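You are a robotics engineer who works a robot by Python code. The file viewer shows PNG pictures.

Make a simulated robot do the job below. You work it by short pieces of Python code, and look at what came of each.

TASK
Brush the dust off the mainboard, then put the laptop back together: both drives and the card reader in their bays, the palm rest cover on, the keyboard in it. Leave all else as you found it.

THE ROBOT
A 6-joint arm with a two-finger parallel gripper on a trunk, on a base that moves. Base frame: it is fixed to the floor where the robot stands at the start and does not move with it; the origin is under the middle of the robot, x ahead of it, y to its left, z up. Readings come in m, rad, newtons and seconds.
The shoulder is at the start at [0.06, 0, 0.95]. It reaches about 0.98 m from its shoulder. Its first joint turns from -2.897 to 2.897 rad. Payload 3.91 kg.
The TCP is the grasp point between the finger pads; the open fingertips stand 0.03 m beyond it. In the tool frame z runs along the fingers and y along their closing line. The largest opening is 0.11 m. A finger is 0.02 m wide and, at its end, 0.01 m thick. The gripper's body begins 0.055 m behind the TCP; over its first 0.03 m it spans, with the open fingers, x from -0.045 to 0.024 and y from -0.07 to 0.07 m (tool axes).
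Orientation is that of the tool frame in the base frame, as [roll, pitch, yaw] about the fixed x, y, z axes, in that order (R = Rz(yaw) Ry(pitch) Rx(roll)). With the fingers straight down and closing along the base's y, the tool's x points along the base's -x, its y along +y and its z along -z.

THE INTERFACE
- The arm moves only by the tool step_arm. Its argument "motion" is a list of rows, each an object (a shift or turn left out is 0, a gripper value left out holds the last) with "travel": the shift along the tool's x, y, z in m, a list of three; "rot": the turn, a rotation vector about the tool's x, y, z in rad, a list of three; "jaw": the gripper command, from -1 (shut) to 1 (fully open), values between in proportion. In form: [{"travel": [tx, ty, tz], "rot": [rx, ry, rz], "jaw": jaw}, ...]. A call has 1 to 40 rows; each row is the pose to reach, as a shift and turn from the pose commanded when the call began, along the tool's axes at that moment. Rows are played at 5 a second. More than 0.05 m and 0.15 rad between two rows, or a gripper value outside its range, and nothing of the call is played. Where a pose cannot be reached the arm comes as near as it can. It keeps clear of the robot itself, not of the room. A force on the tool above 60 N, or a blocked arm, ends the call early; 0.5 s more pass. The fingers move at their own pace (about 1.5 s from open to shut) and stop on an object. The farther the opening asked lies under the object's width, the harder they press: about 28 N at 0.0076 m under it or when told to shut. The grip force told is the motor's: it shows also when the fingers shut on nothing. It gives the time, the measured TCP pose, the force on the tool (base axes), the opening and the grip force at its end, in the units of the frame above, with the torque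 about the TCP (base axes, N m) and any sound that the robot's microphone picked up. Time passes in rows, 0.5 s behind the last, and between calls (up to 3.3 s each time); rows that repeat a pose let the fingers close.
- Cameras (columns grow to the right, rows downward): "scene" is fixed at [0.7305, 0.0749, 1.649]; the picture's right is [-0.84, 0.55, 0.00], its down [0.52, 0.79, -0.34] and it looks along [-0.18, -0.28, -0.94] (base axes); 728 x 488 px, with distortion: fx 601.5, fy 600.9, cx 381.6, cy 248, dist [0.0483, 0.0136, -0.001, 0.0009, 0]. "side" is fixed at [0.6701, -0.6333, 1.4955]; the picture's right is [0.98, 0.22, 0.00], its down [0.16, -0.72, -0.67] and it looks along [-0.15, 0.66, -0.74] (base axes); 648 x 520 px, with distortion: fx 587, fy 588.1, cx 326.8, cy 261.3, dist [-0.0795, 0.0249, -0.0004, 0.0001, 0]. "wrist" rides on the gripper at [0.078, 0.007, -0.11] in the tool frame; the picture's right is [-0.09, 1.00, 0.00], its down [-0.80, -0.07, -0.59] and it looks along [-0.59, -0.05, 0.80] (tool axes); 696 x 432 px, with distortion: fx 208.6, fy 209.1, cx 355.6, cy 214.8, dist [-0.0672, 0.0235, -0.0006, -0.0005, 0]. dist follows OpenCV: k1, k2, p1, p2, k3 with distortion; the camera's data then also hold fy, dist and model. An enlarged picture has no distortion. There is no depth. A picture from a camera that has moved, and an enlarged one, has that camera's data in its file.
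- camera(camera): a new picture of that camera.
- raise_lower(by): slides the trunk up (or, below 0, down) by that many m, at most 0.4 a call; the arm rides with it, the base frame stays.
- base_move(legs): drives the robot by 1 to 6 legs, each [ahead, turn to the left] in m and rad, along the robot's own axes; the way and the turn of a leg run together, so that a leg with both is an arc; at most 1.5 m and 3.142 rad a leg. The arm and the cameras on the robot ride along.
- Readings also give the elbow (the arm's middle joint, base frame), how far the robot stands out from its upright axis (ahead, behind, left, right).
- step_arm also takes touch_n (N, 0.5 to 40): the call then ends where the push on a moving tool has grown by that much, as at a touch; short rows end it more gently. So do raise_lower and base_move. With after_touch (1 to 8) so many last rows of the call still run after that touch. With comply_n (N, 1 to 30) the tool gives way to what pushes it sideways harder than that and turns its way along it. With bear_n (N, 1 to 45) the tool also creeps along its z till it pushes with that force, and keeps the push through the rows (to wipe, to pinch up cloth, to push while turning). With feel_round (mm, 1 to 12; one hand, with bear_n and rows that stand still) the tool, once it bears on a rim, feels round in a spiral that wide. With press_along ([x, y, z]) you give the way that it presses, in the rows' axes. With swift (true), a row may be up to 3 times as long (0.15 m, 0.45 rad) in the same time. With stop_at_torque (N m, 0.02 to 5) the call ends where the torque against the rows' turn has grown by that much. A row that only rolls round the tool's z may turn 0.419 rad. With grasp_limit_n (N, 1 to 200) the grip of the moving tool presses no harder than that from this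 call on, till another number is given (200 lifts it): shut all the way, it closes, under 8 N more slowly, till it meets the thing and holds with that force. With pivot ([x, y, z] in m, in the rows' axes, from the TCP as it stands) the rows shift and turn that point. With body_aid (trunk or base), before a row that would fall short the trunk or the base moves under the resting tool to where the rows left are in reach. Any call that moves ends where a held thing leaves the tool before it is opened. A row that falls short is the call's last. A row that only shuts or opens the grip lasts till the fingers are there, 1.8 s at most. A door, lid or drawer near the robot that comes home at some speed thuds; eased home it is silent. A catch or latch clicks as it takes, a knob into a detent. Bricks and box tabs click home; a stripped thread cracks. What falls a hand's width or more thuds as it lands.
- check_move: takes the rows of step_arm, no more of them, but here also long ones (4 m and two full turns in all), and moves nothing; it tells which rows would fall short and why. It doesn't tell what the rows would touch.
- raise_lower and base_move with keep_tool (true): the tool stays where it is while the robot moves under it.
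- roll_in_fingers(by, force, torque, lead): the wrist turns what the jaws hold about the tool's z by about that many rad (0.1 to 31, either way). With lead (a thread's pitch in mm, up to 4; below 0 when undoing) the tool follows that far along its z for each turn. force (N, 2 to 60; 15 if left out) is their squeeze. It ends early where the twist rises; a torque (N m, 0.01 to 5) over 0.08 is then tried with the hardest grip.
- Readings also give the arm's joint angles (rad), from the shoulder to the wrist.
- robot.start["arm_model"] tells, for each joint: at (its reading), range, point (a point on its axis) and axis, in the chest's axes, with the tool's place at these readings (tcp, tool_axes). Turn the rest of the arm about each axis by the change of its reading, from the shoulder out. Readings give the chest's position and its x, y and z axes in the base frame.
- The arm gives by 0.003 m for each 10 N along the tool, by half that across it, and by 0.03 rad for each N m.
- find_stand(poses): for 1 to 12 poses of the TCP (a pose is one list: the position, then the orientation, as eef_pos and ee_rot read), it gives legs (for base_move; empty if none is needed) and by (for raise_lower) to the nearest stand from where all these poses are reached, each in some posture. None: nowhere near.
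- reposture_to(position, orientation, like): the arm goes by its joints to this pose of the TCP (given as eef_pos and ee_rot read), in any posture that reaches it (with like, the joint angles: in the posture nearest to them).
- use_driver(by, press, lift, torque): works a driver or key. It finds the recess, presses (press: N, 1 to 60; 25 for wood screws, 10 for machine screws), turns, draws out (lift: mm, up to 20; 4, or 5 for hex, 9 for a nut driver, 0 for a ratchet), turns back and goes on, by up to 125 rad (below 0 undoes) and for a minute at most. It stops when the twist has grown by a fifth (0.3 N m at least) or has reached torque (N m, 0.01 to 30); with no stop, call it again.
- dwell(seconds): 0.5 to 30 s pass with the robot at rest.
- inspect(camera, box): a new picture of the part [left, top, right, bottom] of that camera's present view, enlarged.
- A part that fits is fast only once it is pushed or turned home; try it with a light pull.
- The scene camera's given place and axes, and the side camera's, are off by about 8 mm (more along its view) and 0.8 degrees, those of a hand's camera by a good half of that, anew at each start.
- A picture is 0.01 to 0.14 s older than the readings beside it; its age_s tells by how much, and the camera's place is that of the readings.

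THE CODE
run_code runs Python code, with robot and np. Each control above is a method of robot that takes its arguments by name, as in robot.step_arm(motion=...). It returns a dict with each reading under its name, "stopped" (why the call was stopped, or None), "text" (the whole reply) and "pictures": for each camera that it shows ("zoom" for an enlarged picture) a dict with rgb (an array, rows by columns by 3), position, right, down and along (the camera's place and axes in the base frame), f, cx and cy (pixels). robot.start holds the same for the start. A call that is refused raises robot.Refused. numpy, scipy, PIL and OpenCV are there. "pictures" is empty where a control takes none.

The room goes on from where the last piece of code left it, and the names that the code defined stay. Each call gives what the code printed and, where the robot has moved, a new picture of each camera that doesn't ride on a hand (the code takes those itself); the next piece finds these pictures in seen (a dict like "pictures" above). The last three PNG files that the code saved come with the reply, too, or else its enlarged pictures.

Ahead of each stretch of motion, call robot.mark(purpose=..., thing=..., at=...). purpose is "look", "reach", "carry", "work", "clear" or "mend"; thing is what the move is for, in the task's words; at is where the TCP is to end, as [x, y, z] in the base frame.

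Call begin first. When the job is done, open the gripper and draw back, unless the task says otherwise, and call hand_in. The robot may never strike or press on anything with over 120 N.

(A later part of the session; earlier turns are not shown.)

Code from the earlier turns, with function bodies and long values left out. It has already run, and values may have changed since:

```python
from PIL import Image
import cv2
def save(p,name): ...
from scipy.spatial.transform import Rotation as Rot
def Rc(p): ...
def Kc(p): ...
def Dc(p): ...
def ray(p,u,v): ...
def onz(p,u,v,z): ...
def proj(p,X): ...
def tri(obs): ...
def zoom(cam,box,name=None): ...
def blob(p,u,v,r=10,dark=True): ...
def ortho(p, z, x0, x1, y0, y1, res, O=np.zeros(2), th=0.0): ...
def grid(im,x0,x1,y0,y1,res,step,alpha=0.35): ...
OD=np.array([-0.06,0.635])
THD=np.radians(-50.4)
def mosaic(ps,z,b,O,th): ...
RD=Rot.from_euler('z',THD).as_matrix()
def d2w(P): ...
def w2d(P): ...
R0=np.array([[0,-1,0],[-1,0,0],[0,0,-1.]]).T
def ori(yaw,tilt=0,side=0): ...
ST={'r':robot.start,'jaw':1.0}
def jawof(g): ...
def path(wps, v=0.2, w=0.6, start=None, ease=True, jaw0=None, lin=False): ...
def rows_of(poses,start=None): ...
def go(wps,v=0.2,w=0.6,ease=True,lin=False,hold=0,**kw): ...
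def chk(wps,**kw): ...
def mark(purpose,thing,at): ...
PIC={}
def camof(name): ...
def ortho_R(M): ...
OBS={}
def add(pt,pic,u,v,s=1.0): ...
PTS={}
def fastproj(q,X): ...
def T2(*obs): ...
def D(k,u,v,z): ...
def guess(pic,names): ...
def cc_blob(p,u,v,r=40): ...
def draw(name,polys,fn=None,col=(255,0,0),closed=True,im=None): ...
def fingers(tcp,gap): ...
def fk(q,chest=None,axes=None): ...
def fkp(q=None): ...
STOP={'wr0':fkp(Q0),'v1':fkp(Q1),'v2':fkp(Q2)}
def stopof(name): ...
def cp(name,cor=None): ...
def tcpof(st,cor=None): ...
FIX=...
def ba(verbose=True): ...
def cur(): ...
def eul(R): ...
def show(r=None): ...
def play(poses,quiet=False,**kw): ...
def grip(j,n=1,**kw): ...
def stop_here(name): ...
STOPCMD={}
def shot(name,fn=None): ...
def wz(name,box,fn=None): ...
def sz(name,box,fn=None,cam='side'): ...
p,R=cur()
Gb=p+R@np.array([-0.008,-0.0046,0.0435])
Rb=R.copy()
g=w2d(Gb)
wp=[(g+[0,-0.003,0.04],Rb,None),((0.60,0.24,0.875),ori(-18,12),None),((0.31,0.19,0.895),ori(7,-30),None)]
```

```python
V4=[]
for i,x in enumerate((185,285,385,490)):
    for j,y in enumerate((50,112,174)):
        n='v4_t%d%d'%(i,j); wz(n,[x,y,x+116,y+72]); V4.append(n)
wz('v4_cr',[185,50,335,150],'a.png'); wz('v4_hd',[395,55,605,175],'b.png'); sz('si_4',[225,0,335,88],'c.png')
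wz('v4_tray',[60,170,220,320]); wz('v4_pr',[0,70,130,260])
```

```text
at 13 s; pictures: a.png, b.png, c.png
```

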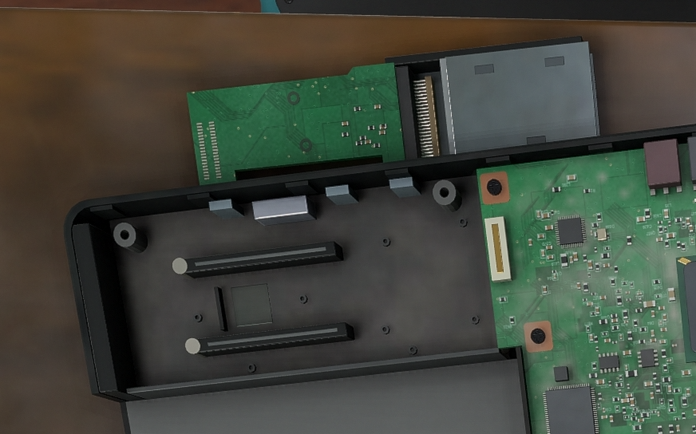

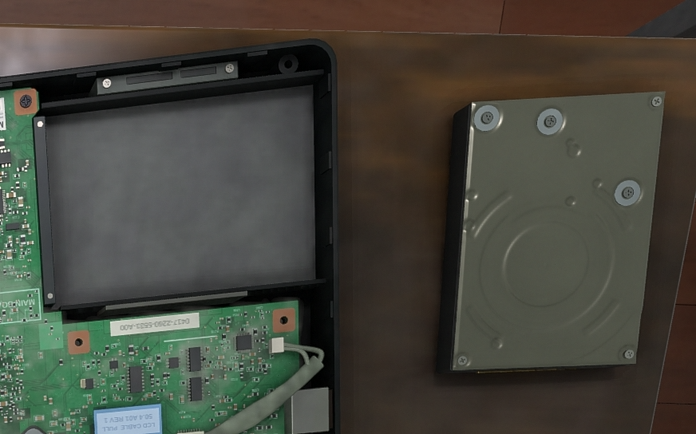

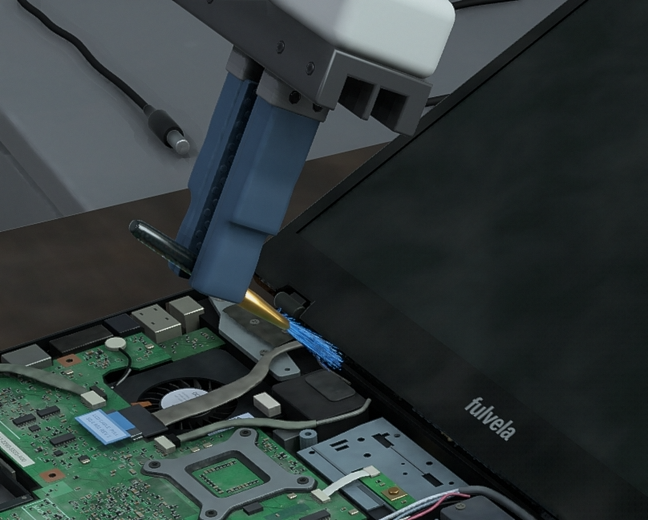

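```python
def valid(q,z,b,O,th):
    m=dict(q); a=np.full(q['rgb'].shape[:2],255,np.uint8); a[:3]=0;a[-3:]=0;a[:,:3]=0;a[:,-3:]=0; m['rgb']=a
    return ortho(m,z,*b,O,th)>250
def match(A,Bs,z,b,tag,n=60,half=14,srch=24,thr=0.75,pts=None,sig=0.7,mind=18):
    res=b[4]; qa=cp(A); ia=ortho(qa,z,*b,OD,THD); va=valid(qa,z,b,OD,THD)
    def hp(im):
        g=im.astype(np.float32).mean(2); return cv2.GaussianBlur(g,(0,0),0.9)-cv2.GaussianBlur(g,(0,0),5)
    ga=hp(ia); k=np.ones((2*half+3,)*2,np.uint8); va=cv2.erode(va.astype(np.uint8),k,borderValue=0)
    if pts is None:
        cs=cv2.goodFeaturesToTrack(ga,n,0.05,mind,mask=va,blockSize=7)
        if cs is None: return []
        cs=cs[:,0].astype(int)
    out=[]
    def W(u,v): return d2w([b[0]+u*res,b[3]-v*res,z])
    for B in Bs:
        qb=cp(B); gb=hp(ortho(qb,z,*b,OD,THD)); vb=cv2.erode(valid(qb,z,b,OD,THD).astype(np.uint8),k,borderValue=0)
        for i,(u,v) in enumerate(cs):
            r_=half+srch
            if u<r_ or v<r_ or u+r_>=ga.shape[1] or v+r_>=ga.shape[0]: continue
            c=cv2.matchTemplate(gb[v-r_:v+r_+1,u-r_:u+r_+1],ga[v-half:v+half+1,u-half:u+half+1],cv2.TM_CCOEFF_NORMED)
            _,mx,_,(x,y)=cv2.minMaxLoc(c)
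            if mx<thr or x in(0,2*srch) or y in(0,2*srch): continue
            dx=0.5*(c[y,x-1]-c[y,x+1])/(c[y,x-1]-2*mx+c[y,x+1]); dy=0.5*(c[y-1,x]-c[y+1,x])/(c[y-1,x]-2*mx+c[y+1,x])
            u2,v2=u+x-srch+dx,v+y-srch+dy
            if not vb[int(v2),int(u2)]: continue
            nm='%s_%s_%d'%(tag,A,i); add(nm,A,*fastproj(qa,W(u,v)[None])[0],sig); add(nm,B,*fastproj(qb,W(u2,v2)[None])[0],sig)
            out.append((nm,B,(u2-u)*res*1000,-(v2-v)*res*1000,mx))
    return out
bm=(0.13,0.42,0.02,0.26,0.0003)
o=[]
for A in ('v4_t10','v4_t11','v4_t21'):
    o+=match(A,['mb0b'],0.772,bm,'mb',n=50,half=18,srch=36,thr=0.7)
print(len(o)); a=np.array([x[2:] for x in o]); print(np.median(a,0),a.std(0))
for nm in sorted({x[0] for x in o}):
    X,e=tri([(cp(k),v[0],v[1]) for k,v in OBS[nm].items()]); print(w2d(X),(e[0]*1000).round(1),end=' | ')
```

```text
28
[ 4.8724 -3.4552  0.8488] [1.8151 1.0146 0.0768]
[0.276  0.0489 0.7675] 0.4 | [0.3998 0.068  0.7695] 0.5 | [0.2891 0.0507 0.7675] 0.4 | [0.3974 0.0849 0.7695] 0.6 | [0.2775 0.0391 0.7675] 0.4 | [0.2814 0.0492 0.7675] 0.4 | [0.2903 0.0407 0.7675] 0.4 | [0.3478 0.0463 0.7707] 0.4 | [0.3256 0.1397 0.7695] 0.5 | [0.3525 0.1437 0.7695] 0.6 | [0.3589 0.1466 0.7693] 0.6 | [0.3839 0.149  0.768 ] 0.6 | [0.3658 0.1495 0.7688] 0.4 | [0.1959 0.1193 0.7673] 0.5 | [0.1638 0.1158 0.7673] 0.4 | [0.2091 0.1512 0.7708] 0.5 | [0.2418 0.1271 0.7675] 0.4 | [0.2386 0.1421 0.7681] 0.5 | [0.2588 0.108  0.7674] 0.5 | [0.1458 0.1423 0.7704] 0.5 | [0.2335 0.1545 0.7705] 0.4 | [0.2583 0.1182 0.7675] 0.5 | [0.1526 0.1304 0.7696] 0.5 | [0.1788 0.1068 0.7675] 0.5 | [0.1481 0.1335 0.7699] 0.5 | [0.2494 0.1167 0.7674] 0.4 | [0.2283 0.124  0.7673] 0.5 | [0.1644 0.1238 0.7696] 0.5 |
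at 13 s; pictures: none, as the robot has not moved
```

```python
ba()
zs=np.array([PTS[n][2] for n in PTS if n.startswith('mb_')]); print(np.sort(zs))
for n in ['H0','h1','scrB']: print(n,w2d(PTS[n]))
ZB=np.sort(zs)[5]
def mos(names,z,b,O=OD,th=THD): return mosaic([cp(n) for n in names],z,b,O,th)
b=(0.10,0.58,-0.02,0.28,0.0004)
im=mos(['v4']+V4,ZB,b); Image.fromarray(grid(im,*b,0.02,0.15)).save('a.png')
im=mos(['mb0b'],ZB,b); Image.fromarray(grid(im,*b,0.02,0.15)).save('b.png')
```

```text
side [ 1.1  0.3 -2.6] [-0.14  0.24  0.23]
scene [ 2.1 -2.2 18.7] [-0.18  0.08 -0.27]
wrist [-5.3  1.7 -6. ] [-0.21  0.14 -0.02]
@v1 [-0.3  0.2  0.3] [-0.02  0.04  0.  ]
@v2 [ 0.6 -0.2 -0.2] [-0.03 -0.05 -0.02]
@v4 [-0.3 -0.1 -0.1] [ 0.02  0.02 -0.02]
@wr0 [0.  0.1 0.1] [ 0.03 -0.02  0.02]
rms {'mb0b': (28, 0.14), 'sc_pr': (26, 0.08), 'si_br': (8, 1.79), 'si_hand2': (1, 0.37), 'si_pr': (26, 0.08), 'v1_br': (8, 0.9), 'v1_pr': (26, 0.23), 'v2_br': (7, 0.9), 'v2_pr': (19, 0.1), 'v2_sd': (2, 0.11), 'v4_t10': (8, 0.04), 'v4_t11': (5, 0.11), 'v4_t21': (15, 0.07), 'wr0': (5, 0.42), 'wr0_br': (4, 1.13)}
v2_f [-0.6 -0.7]; v2_f [-0.4  0.5]; si_hand2 [-1.1 -3.6]; si_hand1 [0.8 0.4]; sc_hand1 [-0.5 -2.5]; 
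[0.7672 0.7673 0.7673 0.7673 0.7674 0.7674 0.7674 0.7674 0.7674 0.7674 0.7674 0.7674 0.7675 0.7677 0.768  0.7685 0.769  0.7692 0.7692 0.7692 0.7693
 0.7696 0.7697 0.7699 0.7703 0.7704 0.7706 0.7707]
H0 [0.8484 0.1072 0.7547]
h1 [0.8022 0.0705 0.7589]
scrB [0.6904 0.2562 0.7559]
at 13 s; pictures: a.png, b.png
```

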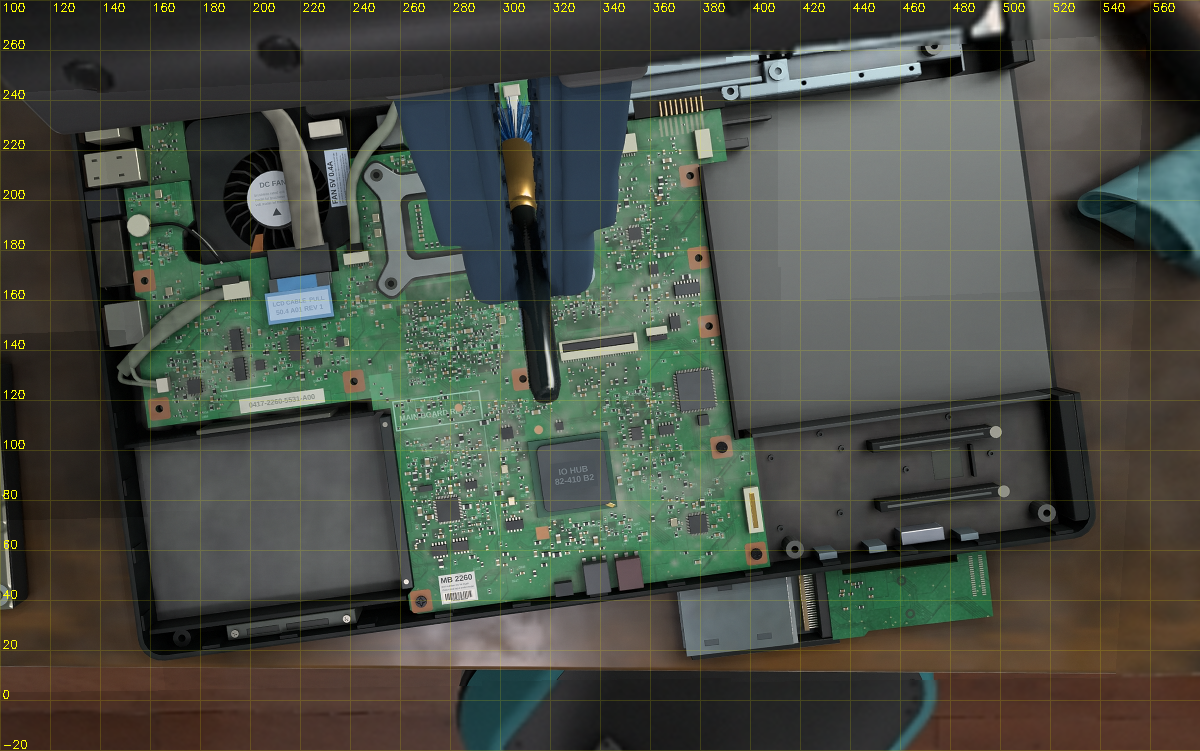

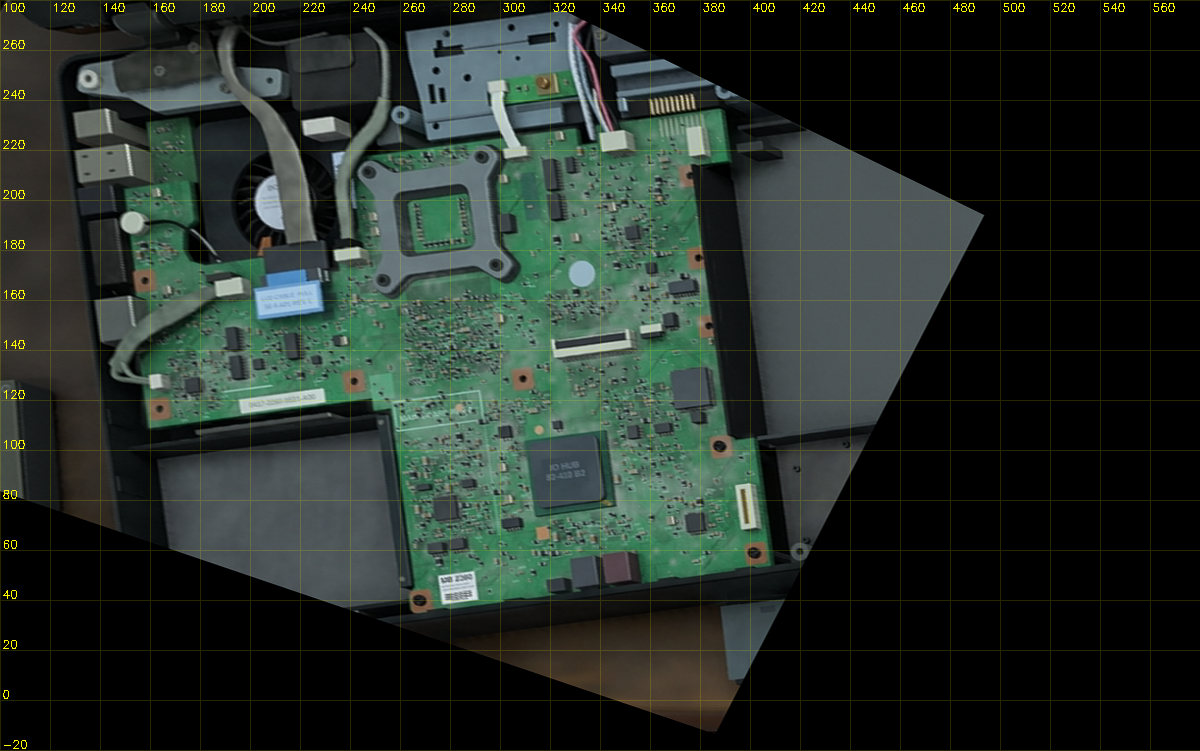

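```python
LY=7.9; LO=np.array([0.157,0.0155])
def setL():
    global RL,OL3,THL
    THL=THD+np.radians(LY); RL=Rot.from_euler('z',THL).as_matrix(); OL3=d2w([LO[0],LO[1],0])
setL()
def l2w(P): return np.array(P,float)@RL.T+OL3
def w2l(P): return (np.array(P,float)-OL3)@RL
def l2d(P): return w2d(l2w(P))
def lmos(names,z,b): return mosaic([cp(n) for n in names],z,b,OL3[:2],THL)
def dustmap(im):
    f=im.astype(np.float32); r,g,bl=f[...,0],f[...,1],f[...,2]
    green=((g>r*1.08)&(g>bl*1.03)&(g>70)).astype(np.float32); green=cv2.erode(green,np.ones((3,3)))
    ratio=r/np.maximum(g,1); s=cv2.GaussianBlur(ratio*green,(0,0),3)/np.maximum(cv2.GaussianBlur(green,(0,0),3),1e-3)
    out=cv2.applyColorMap(np.clip((s-0.5)/0.35*255,0,255).astype(np.uint8),cv2.COLORMAP_JET)[...,::-1].copy()
    out[cv2.GaussianBlur(green,(0,0),3)<0.15]=0
    return out,s
BM=(-0.01,0.28,-0.01,0.23,0.0003)
im=lmos(['v4']+V4,ZB,BM); D_w0=im
Image.fromarray(grid(im,*BM,0.02,0.12)).save('a.png'); Image.fromarray(grid(dustmap(im)[0],*BM,0.02,0.2)).save('b.png')
im=lmos(['mb0b'],ZB,BM); D_s0=im; Image.fromarray(grid(dustmap(im)[0],*BM,0.02,0.2)).save('c.png')
```

```text
at 13 s; pictures: a.png, b.png, c.png
```

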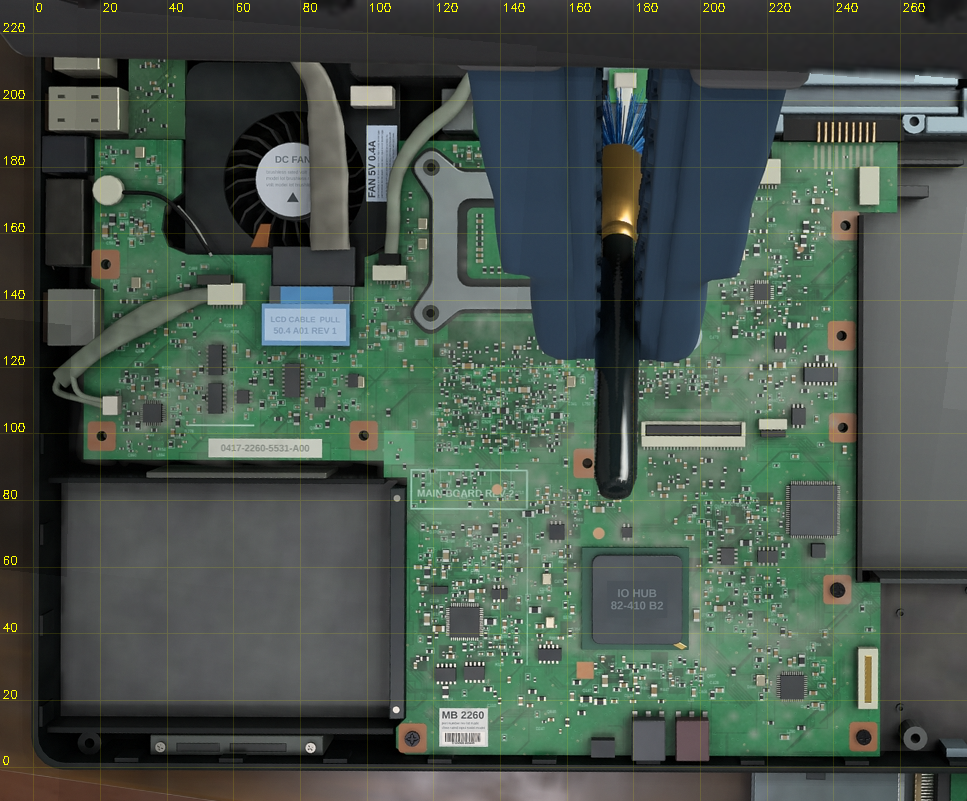

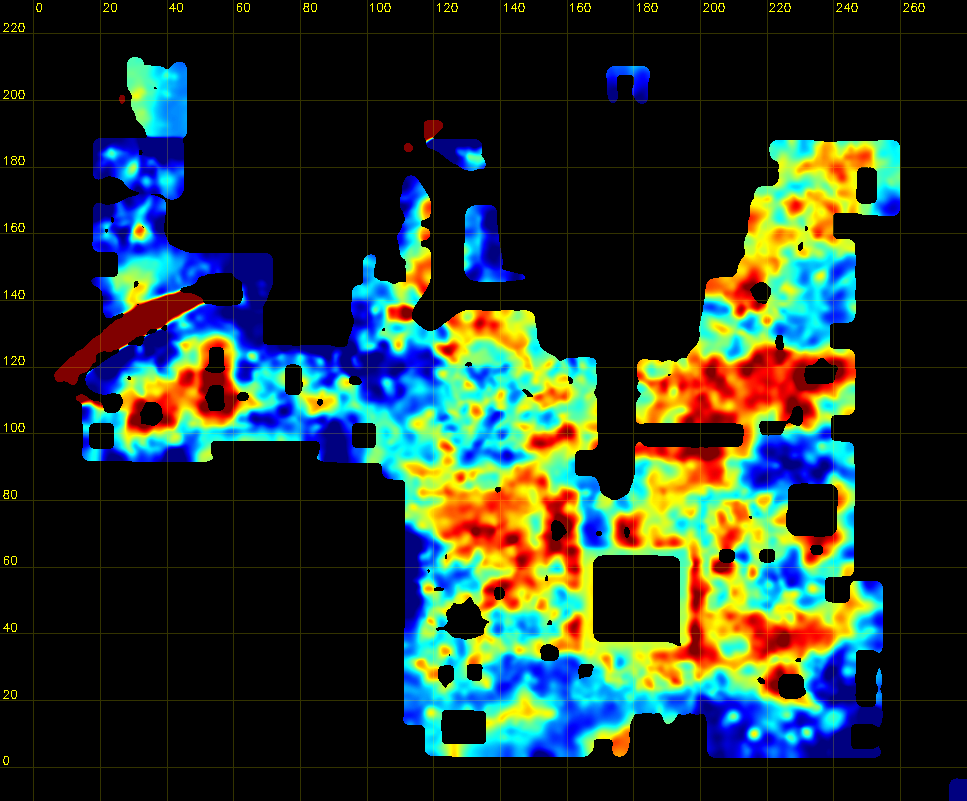

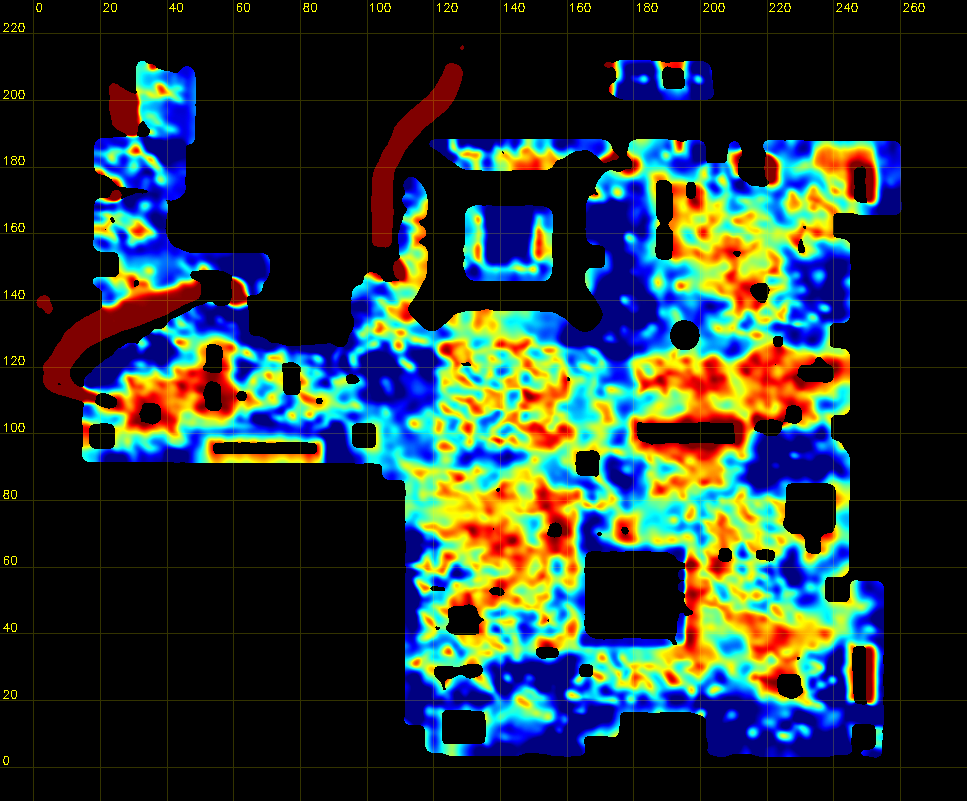

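```python
def onplane(name,u,v,P0,n):
    q=cp(name); d=ray(q,u,v); o=q['position']; return o+d*((P0-o)@n)/(d@n)
t,Rt=tcpof('v4')
for nm,a in [('end',(133,226)),('fer0',(245,298)),('fer1',(289,324)),('tip',(338,360))]:
    print(nm,Rt.T@(onplane('si_4',*a,t,Rt[:,1])-t))
TIP=np.array([-0.065,0,0.039])
def lori(yaw=0,tilt=0,side=0): return ori(LY+yaw,tilt,side)
def tipwp(u,v,dz,R=None,j=None):
    R=lori(0,-30) if R is None else R
    return (w2d(l2w([u/1000,v/1000,ZB+dz/1000])-R@TIP),R,j)
mark('work','mainboard',tipwp(228,176,0)[0])
go([tipwp(226,180,25),tipwp(228,176,8)],v=[0.12,0.06])
go([tipwp(228,176,-3)],v=0.008,ease=False,touch_n=1.0)
shot('v5'); sz('si_5',[240,45,350,133],'a.png'); wz('v5_a',[270,100,450,240],'b.png')
```

```text
end [ 0.0383 -0.      0.0152]
fer0 [-0.0205  0.      0.029 ]
fer1 [-0.0444 -0.      0.0339]
tip [-0.0732 -0.      0.0422]
t 14.5 cmd [0.3637 0.1847 0.8416] [  7.9 -30.    0. ] | fk [0.3627 0.1852 0.8401] [  7.8 -30.   -0.1] | read [0.361  0.1856 0.8398] 
   F [0.1 0.2 0.6] T [ 0.04 -0.02  0.01] gap 0.006 grip 28.2 q [-1.042, 0.803, 0.0, 1.386, 0.105, 1.468, 0.176] stop: None []
t 16.4 cmd [0.3637 0.1858 0.8331] [  7.7 -30.   -0.2] | fk [0.3637 0.1858 0.8331] [  7.7 -30.   -0.2] | read [0.3598 0.1853 0.8321] 
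   F [ 0.1 -1.   0.4] T [-0.01 -0.02  0.  ] gap 0.006 grip 28.1 q [-1.04, 0.813, 0.0, 1.388, 0.105, 1.456, 0.175] stop: stopped in row 7: the force on the tool changed by as much as was asked; the commanded pose now lies on the row's line, as far along as the tool got ["stopped in row 7: the force on the tool changed by as much as was asked; the commanded pose now lies on the row's line, as far along as the tool got"]
at 16 s; pictures: scene, side, a.png, b.png
```

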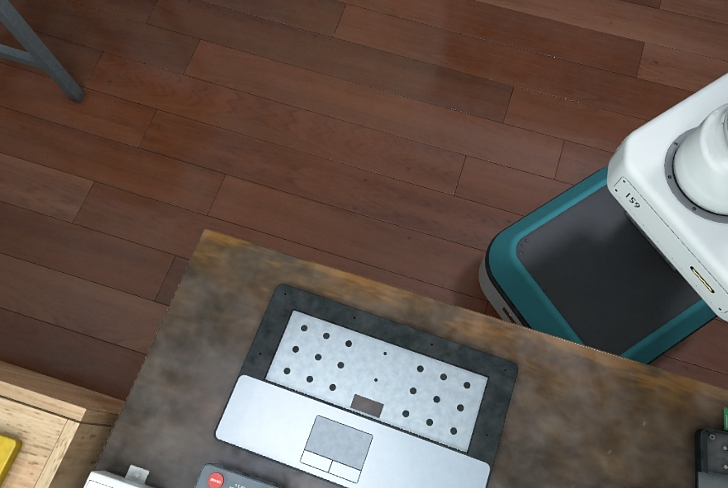

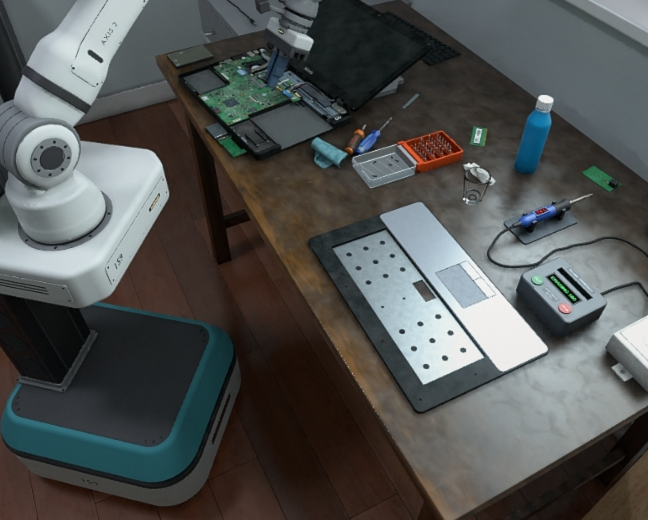

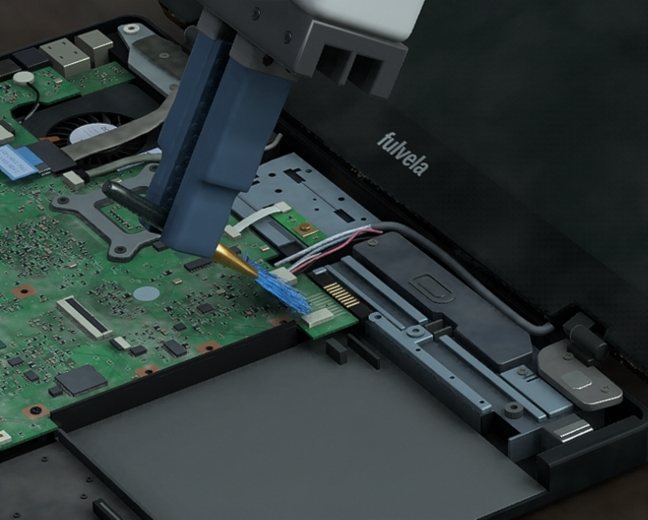

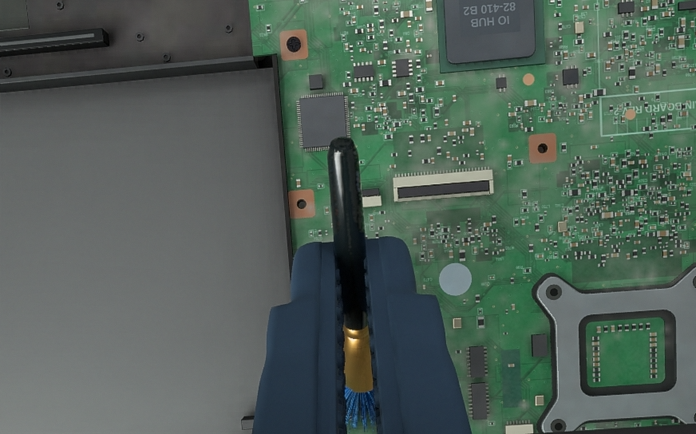

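```python
def brushstate(st,fn=None):
    p=wz(st+'_b',[310,130,426,250]); 
    if fn: save(p,fn)
    return p
t,Rt=tcpof('v5')
for nm,a in [('end',(106,186)),('fer0',(217,252)),('fer1',(259,277))]:
    print(nm,Rt.T@(onplane('si_5',*a,t,Rt[:,1])-t))
for k,a in (('v4_mb',(344,170)),('v5_a',(342,138)),('v3_f',(320,52))):
    q=PIC[k]; print(k,(a[0]-q['cx'])/q['f'],(a[1]-q['cy'])/q['f'])
go([tipwp(228,100,-1),tipwp(228,22,-1)],v=0.07)
shot('v6'); sz('si_6',[196,42,304,128],'a.png'); wz('v6_a',[270,100,450,240],'b.png')
```

```text
end [0.0388 0.     0.015 ]
fer0 [-0.0215 -0.      0.0296]
fer1 [-0.0455 -0.      0.0354]
v4_mb 0.015448851774530224 -0.3482254697286013
v5_a 0.0131453911941717 -0.34668989547038326
v3_f 0.012327416173570018 -0.34923570019723865
t 19.5 cmd [0.3849 0.0322 0.8326] [  7.9 -30.    0. ] | fk [0.3849 0.0316 0.8324] [  7.8 -30.   -0.2] | read [0.3843 0.0321 0.8311] 
   F [-0.   0.1  0.3] T [-0.04  0.03  0.01] gap 0.006 grip 28.6 q [-1.108, 0.517, 0.0, 1.967, 0.148, 1.169, 0.187] stop: None []
at 20 s; pictures: scene, side, a.png, b.png
```

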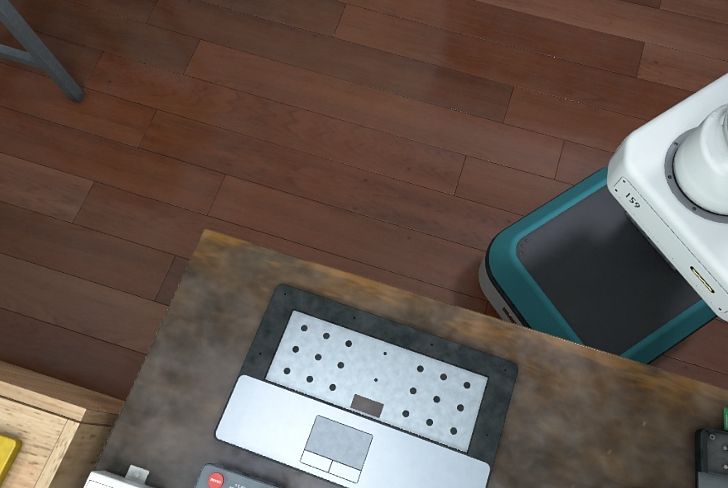

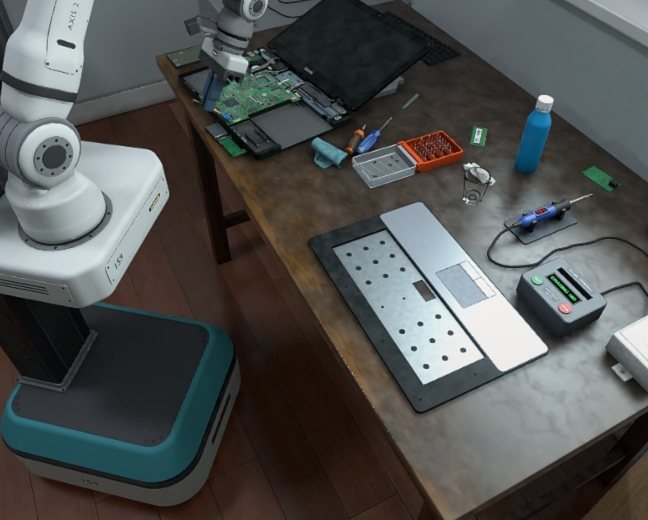

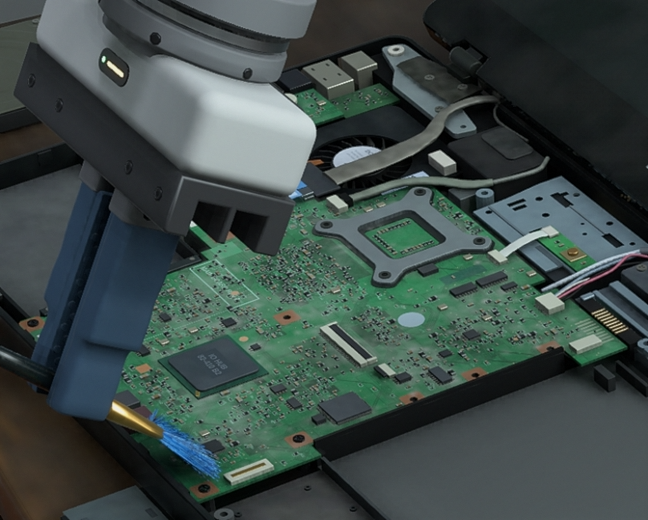

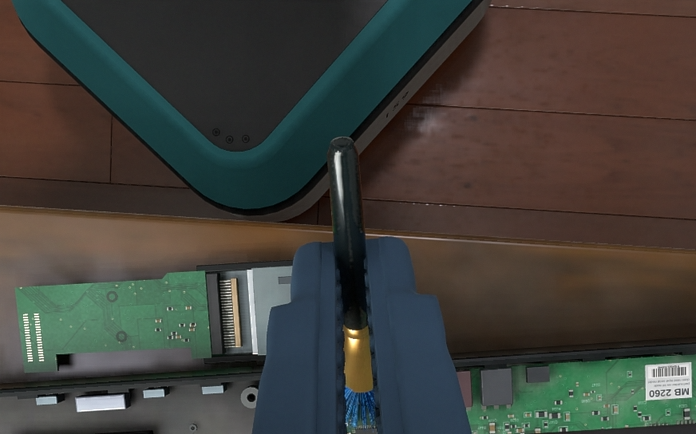

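```python
def dustdiff(n,fn,ref='mb0b'):
    A=lmos([ref],ZB,BM).astype(np.float32); B=lmos([n],ZB,BM).astype(np.float32)
    ra=cv2.GaussianBlur(A[...,0],(0,0),3)/np.maximum(cv2.GaussianBlur(A[...,1],(0,0),3),1); rb=cv2.GaussianBlur(B[...,0],(0,0),3)/np.maximum(cv2.GaussianBlur(B[...,1],(0,0),3),1)
    d=ra-rb; out=cv2.applyColorMap(np.clip(128+d/0.25*127,0,255).astype(np.uint8),cv2.COLORMAP_JET)[...,::-1]
    Image.fromarray(grid(np.ascontiguousarray(out),*BM,0.02,0.2)).save(fn)
dustdiff('si_6','a.png')
Image.fromarray(grid(dustmap(lmos(['si_6'],ZB,BM))[0],*BM,0.02,0.2)).save('b.png')
wz('v6_cr',[268,170,384,242],'c.png')
```

```text
at 20 s; pictures: a.png, b.png, c.png
```

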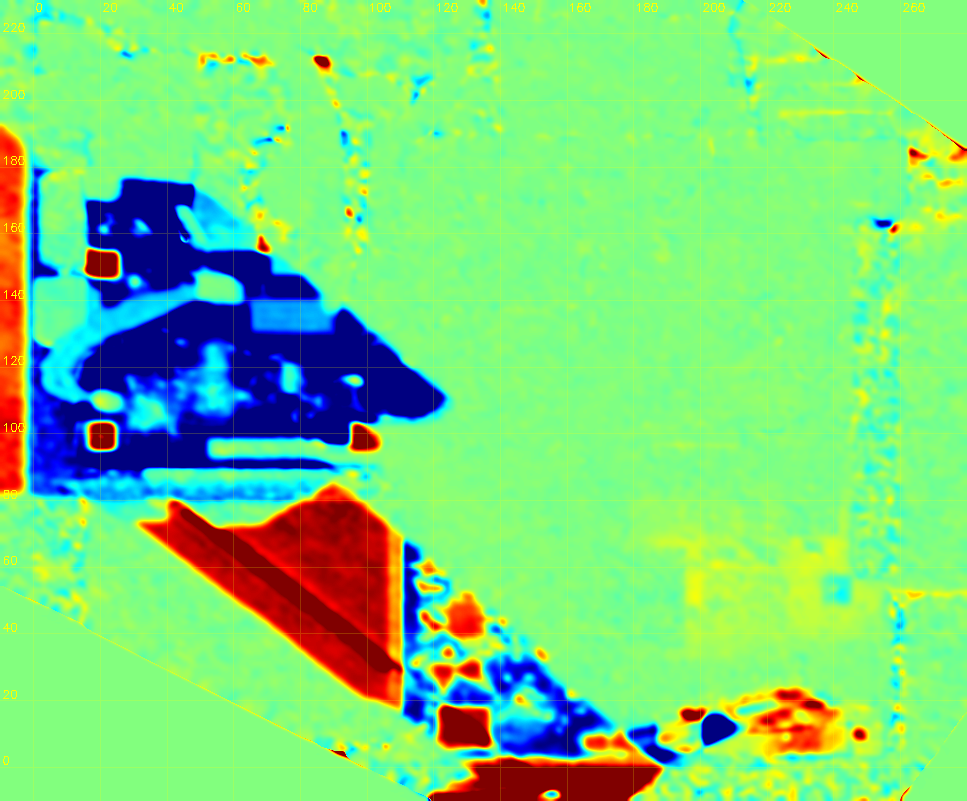

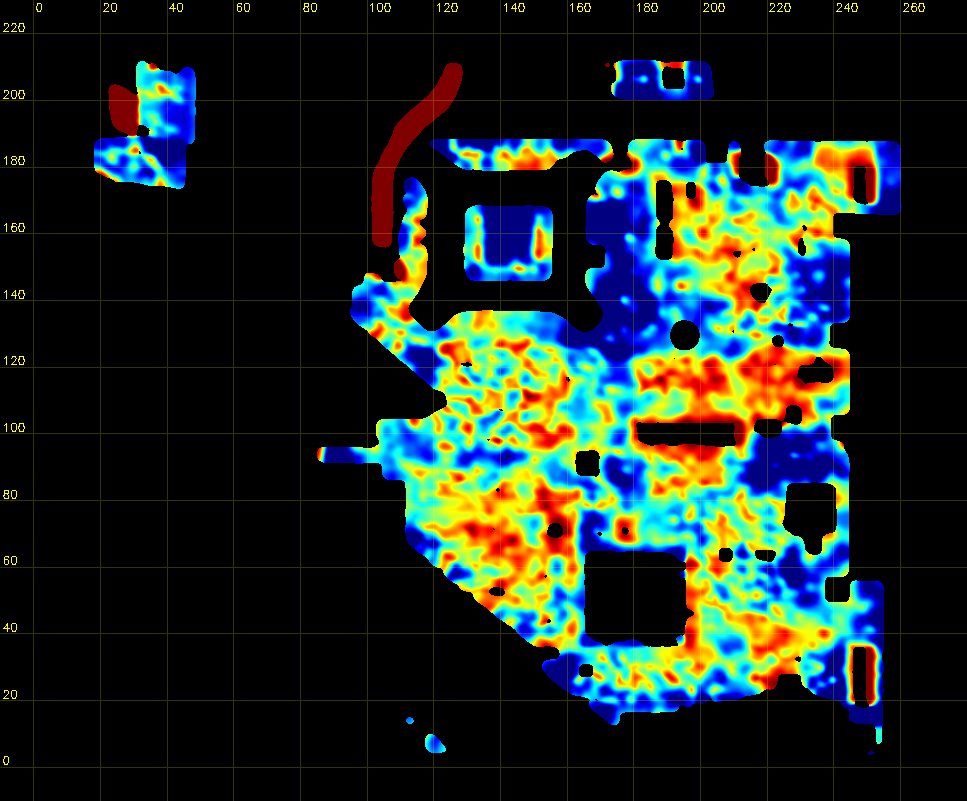

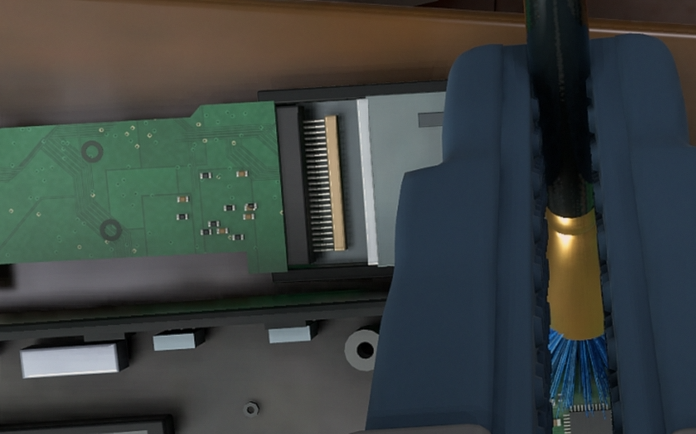

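```python
A=PIC['mb0b']['rgb']; B=PIC['si_6']['rgb']
cr=lambda im: cv2.resize(im[250:510,150:600],None,fx=2.2,fy=2.2,interpolation=cv2.INTER_CUBIC)
Image.fromarray(np.vstack([cr(A),cr(B)])).save('a.png')
d=cv2.GaussianBlur(B.astype(np.float32),(0,0),1.5)-cv2.GaussianBlur(A.astype(np.float32),(0,0),1.5)
Image.fromarray(cv2.resize(np.clip(128+d*7,0,255).astype(np.uint8),None,fx=1.6,fy=1.6)).save('b.png')
Image.fromarray(cv2.resize(PIC['v4_t10']['rgb'],None,fx=1.6,fy=1.6,interpolation=cv2.INTER_CUBIC)).save('c.png')
```

```text
at 20 s; pictures: a.png, b.png, c.png
```

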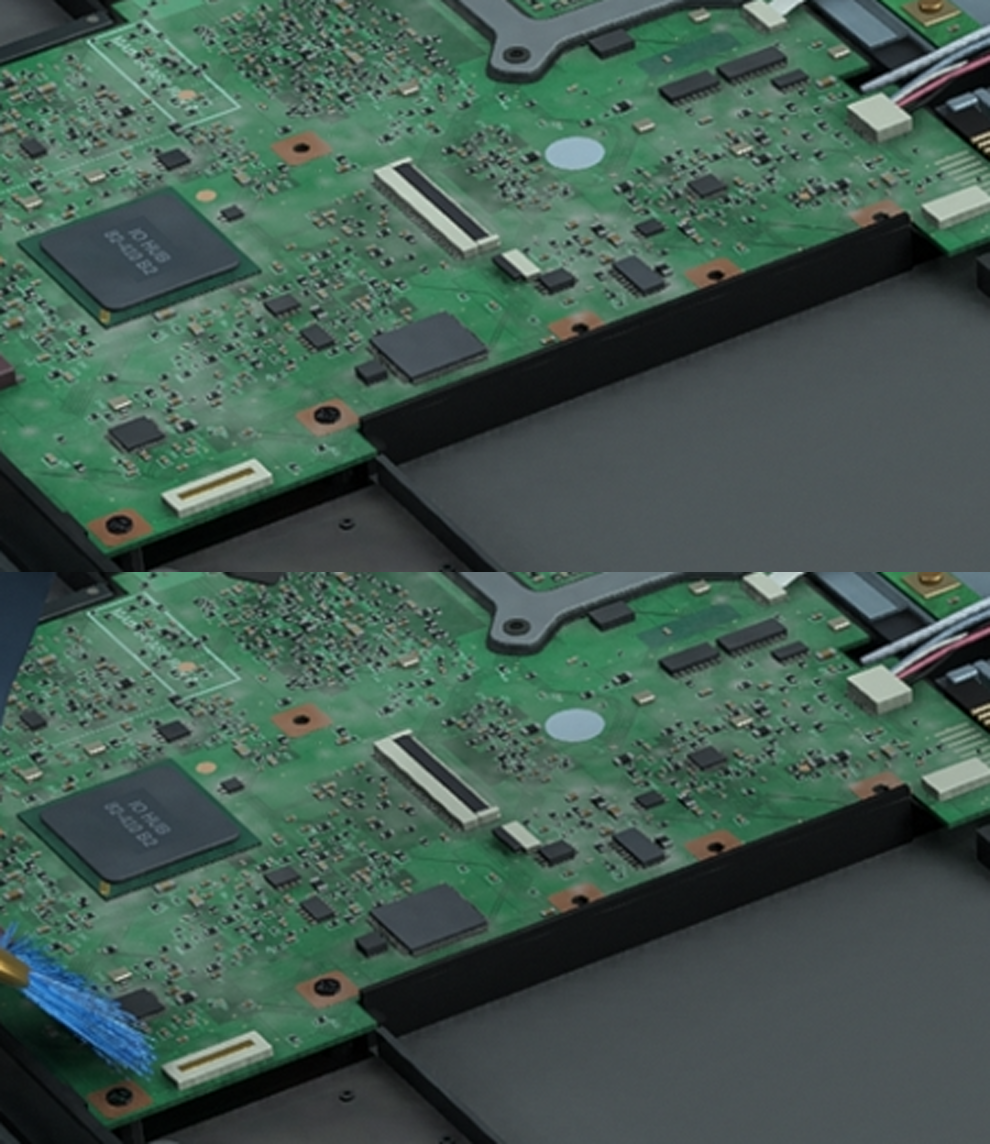

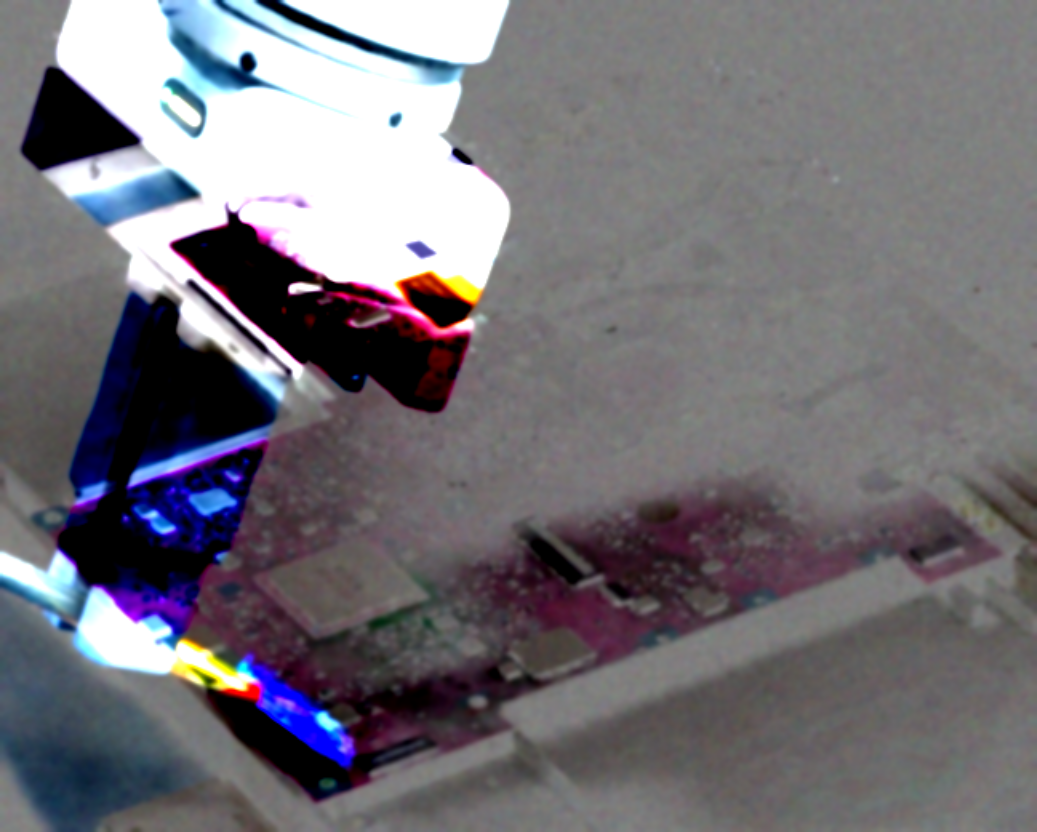

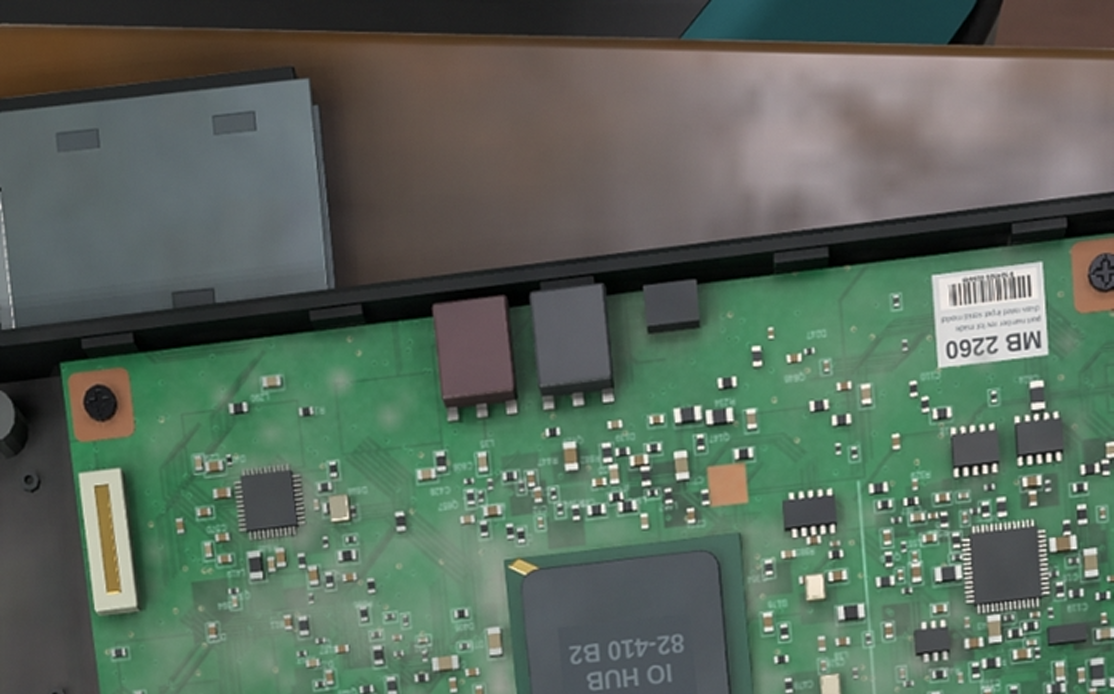

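```python
t,Rt=tcpof('v6'); q=cp('v6_cr')
ax0=np.array([0.0388,0,0.015]); ax1=np.array([-0.0455,0,0.0354]); ua=(ax1-ax0)/np.linalg.norm(ax1-ax0)
for a in [(570,215),(577,338),(582,400)]:
    o=Rt.T@(q['position']-t); d=Rt.T@ray(q,*a); n=np.cross(ua,[0,1,0]); X=o+d*((ax0-o)@n)/(d@n); print(X,w2l(t+Rt@X))
for nm,a in [('fer0',(109,409)),('fer1',(161,433))]:
    X=onplane('si_6',*a,t,Rt[:,1]); print(nm,Rt.T@(X-t),w2l(X))
ang=np.radians(np.linspace(-35,35,9)); 
pl=[[t+Rt@(ax1-ua*0.006+ L*(np.cos(a)*ua+np.sin(a)*np.array([0,1,0]))) for a in ang] for L in (0.027,)]
im=draw('si_6',pl+[[t+Rt@ax0,t+Rt@ax1]],closed=False)
Image.fromarray(cv2.resize(im[360:520,60:300],None,fx=4,fy=4,interpolation=cv2.INTER_CUBIC)).save('a.png')
print(w2l(pl[0]))
r=robot.dwell(seconds=1.0); ST['r']=r; show(r)
```

```text
[-0.0174 -0.0003  0.0286] [ 0.2284 -0.0147  0.7989]
[-0.0456 -0.0009  0.0354] [0.229  0.0064 0.7789]
[-0.0628 -0.0009  0.0396] [0.2291 0.0192 0.7667]
fer0 [-0.0184  0.      0.0282] [ 0.2281 -0.0136  0.7987]
fer1 [-0.0429  0.      0.0338] [0.2281 0.0049 0.7817]
[[0.2437 0.0179 0.7679]
 [0.2401 0.0195 0.7664]
 [0.2363 0.0206 0.7654]
 [0.2323 0.0213 0.7647]
 [0.2282 0.0215 0.7645]
 [0.2241 0.0213 0.7647]
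 [0.2201 0.0206 0.7653]
 [0.2162 0.0195 0.7664]
 [0.2127 0.018  0.7678]]
t 20.7 cmd [0.3849 0.0322 0.8326] [  7.9 -30.    0. ] | fk [0.3845 0.0324 0.8327] [  7.8 -29.9  -0.2] | read [0.3842 0.0325 0.8311] 
   F [ 0.3 -0.3 -0.5] T [-0.06  0.02  0.02] gap 0.006 grip 28.2 q [-1.108, 0.517, 0.0, 1.965, 0.148, 1.169, 0.187] stop: None ['mean force: [-0.18, -0.26, -0.28]']
at 21 s; pictures: scene, side, a.png
```

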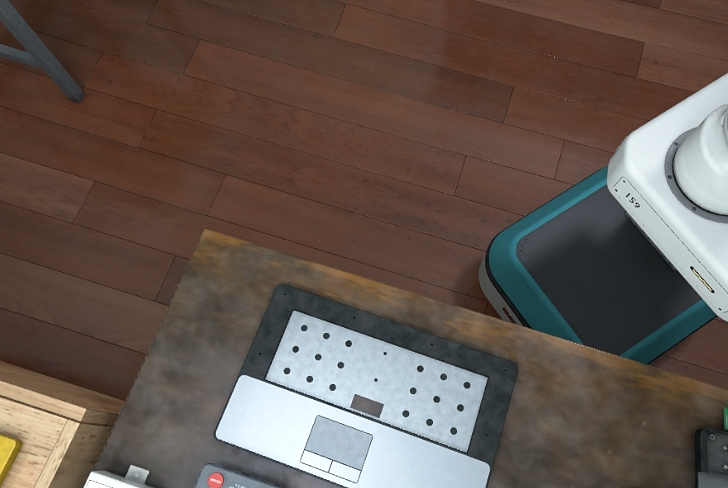

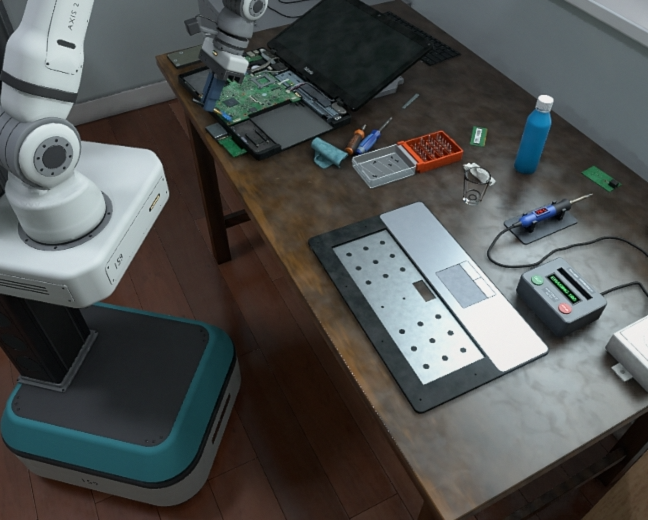

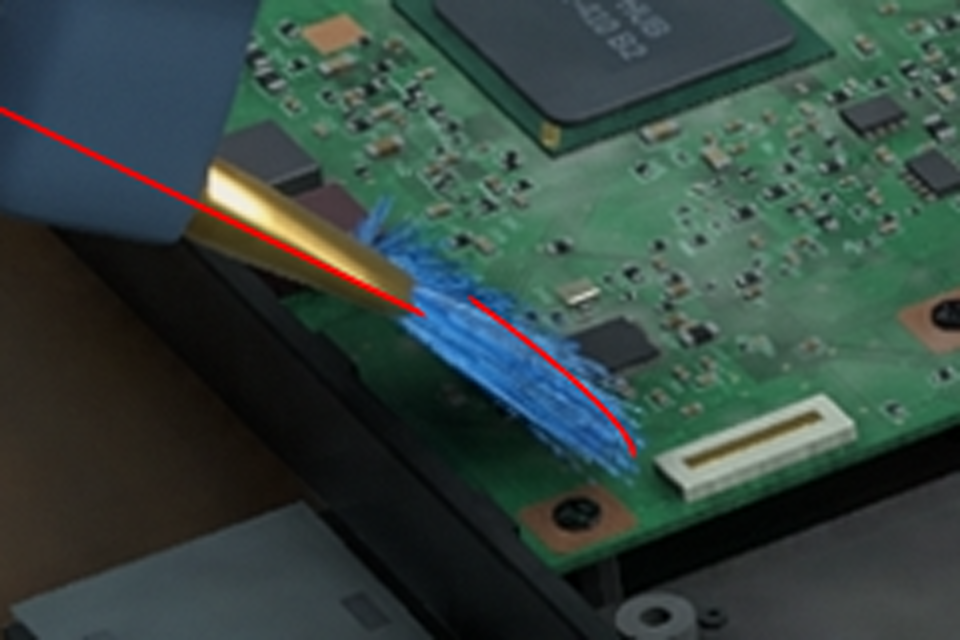

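```python
def mf(r):
    for l in r['text'].split('\n'):
        if l.startswith('mean force'): return np.array(eval(l.split(':')[1]))@RL
go([tipwp(227,35,10),tipwp(225,150,14),tipwp(224,166,6),tipwp(224,164,-4)],v=[0.08,0.16,0.06,0.02],hold=3)
print(mf(ST['r']))
shot('v7'); sz('si_7',[240,45,350,133],'a.png'); wz('v7_a',[270,100,450,240],'b.png')
```

```text
t 23.8 cmd [0.3614 0.1723 0.8296] [  7.9 -30.    0. ] | fk [0.3609 0.1724 0.8293] [  7.7 -30.   -0.2] | read [0.3597 0.1729 0.8288] 
   F [-0.1  0.7  1.1] T [ 0.01  0.02 -0.01] gap 0.006 grip 28.0 q [-1.052, 0.791, 0.0, 1.443, 0.11, 1.421, 0.18] stop: None ['mean force: [0.01, 0.23, 0.43]']
[-0.148   0.1763  0.43  ]
at 24 s; pictures: scene, side, a.png, b.png
```

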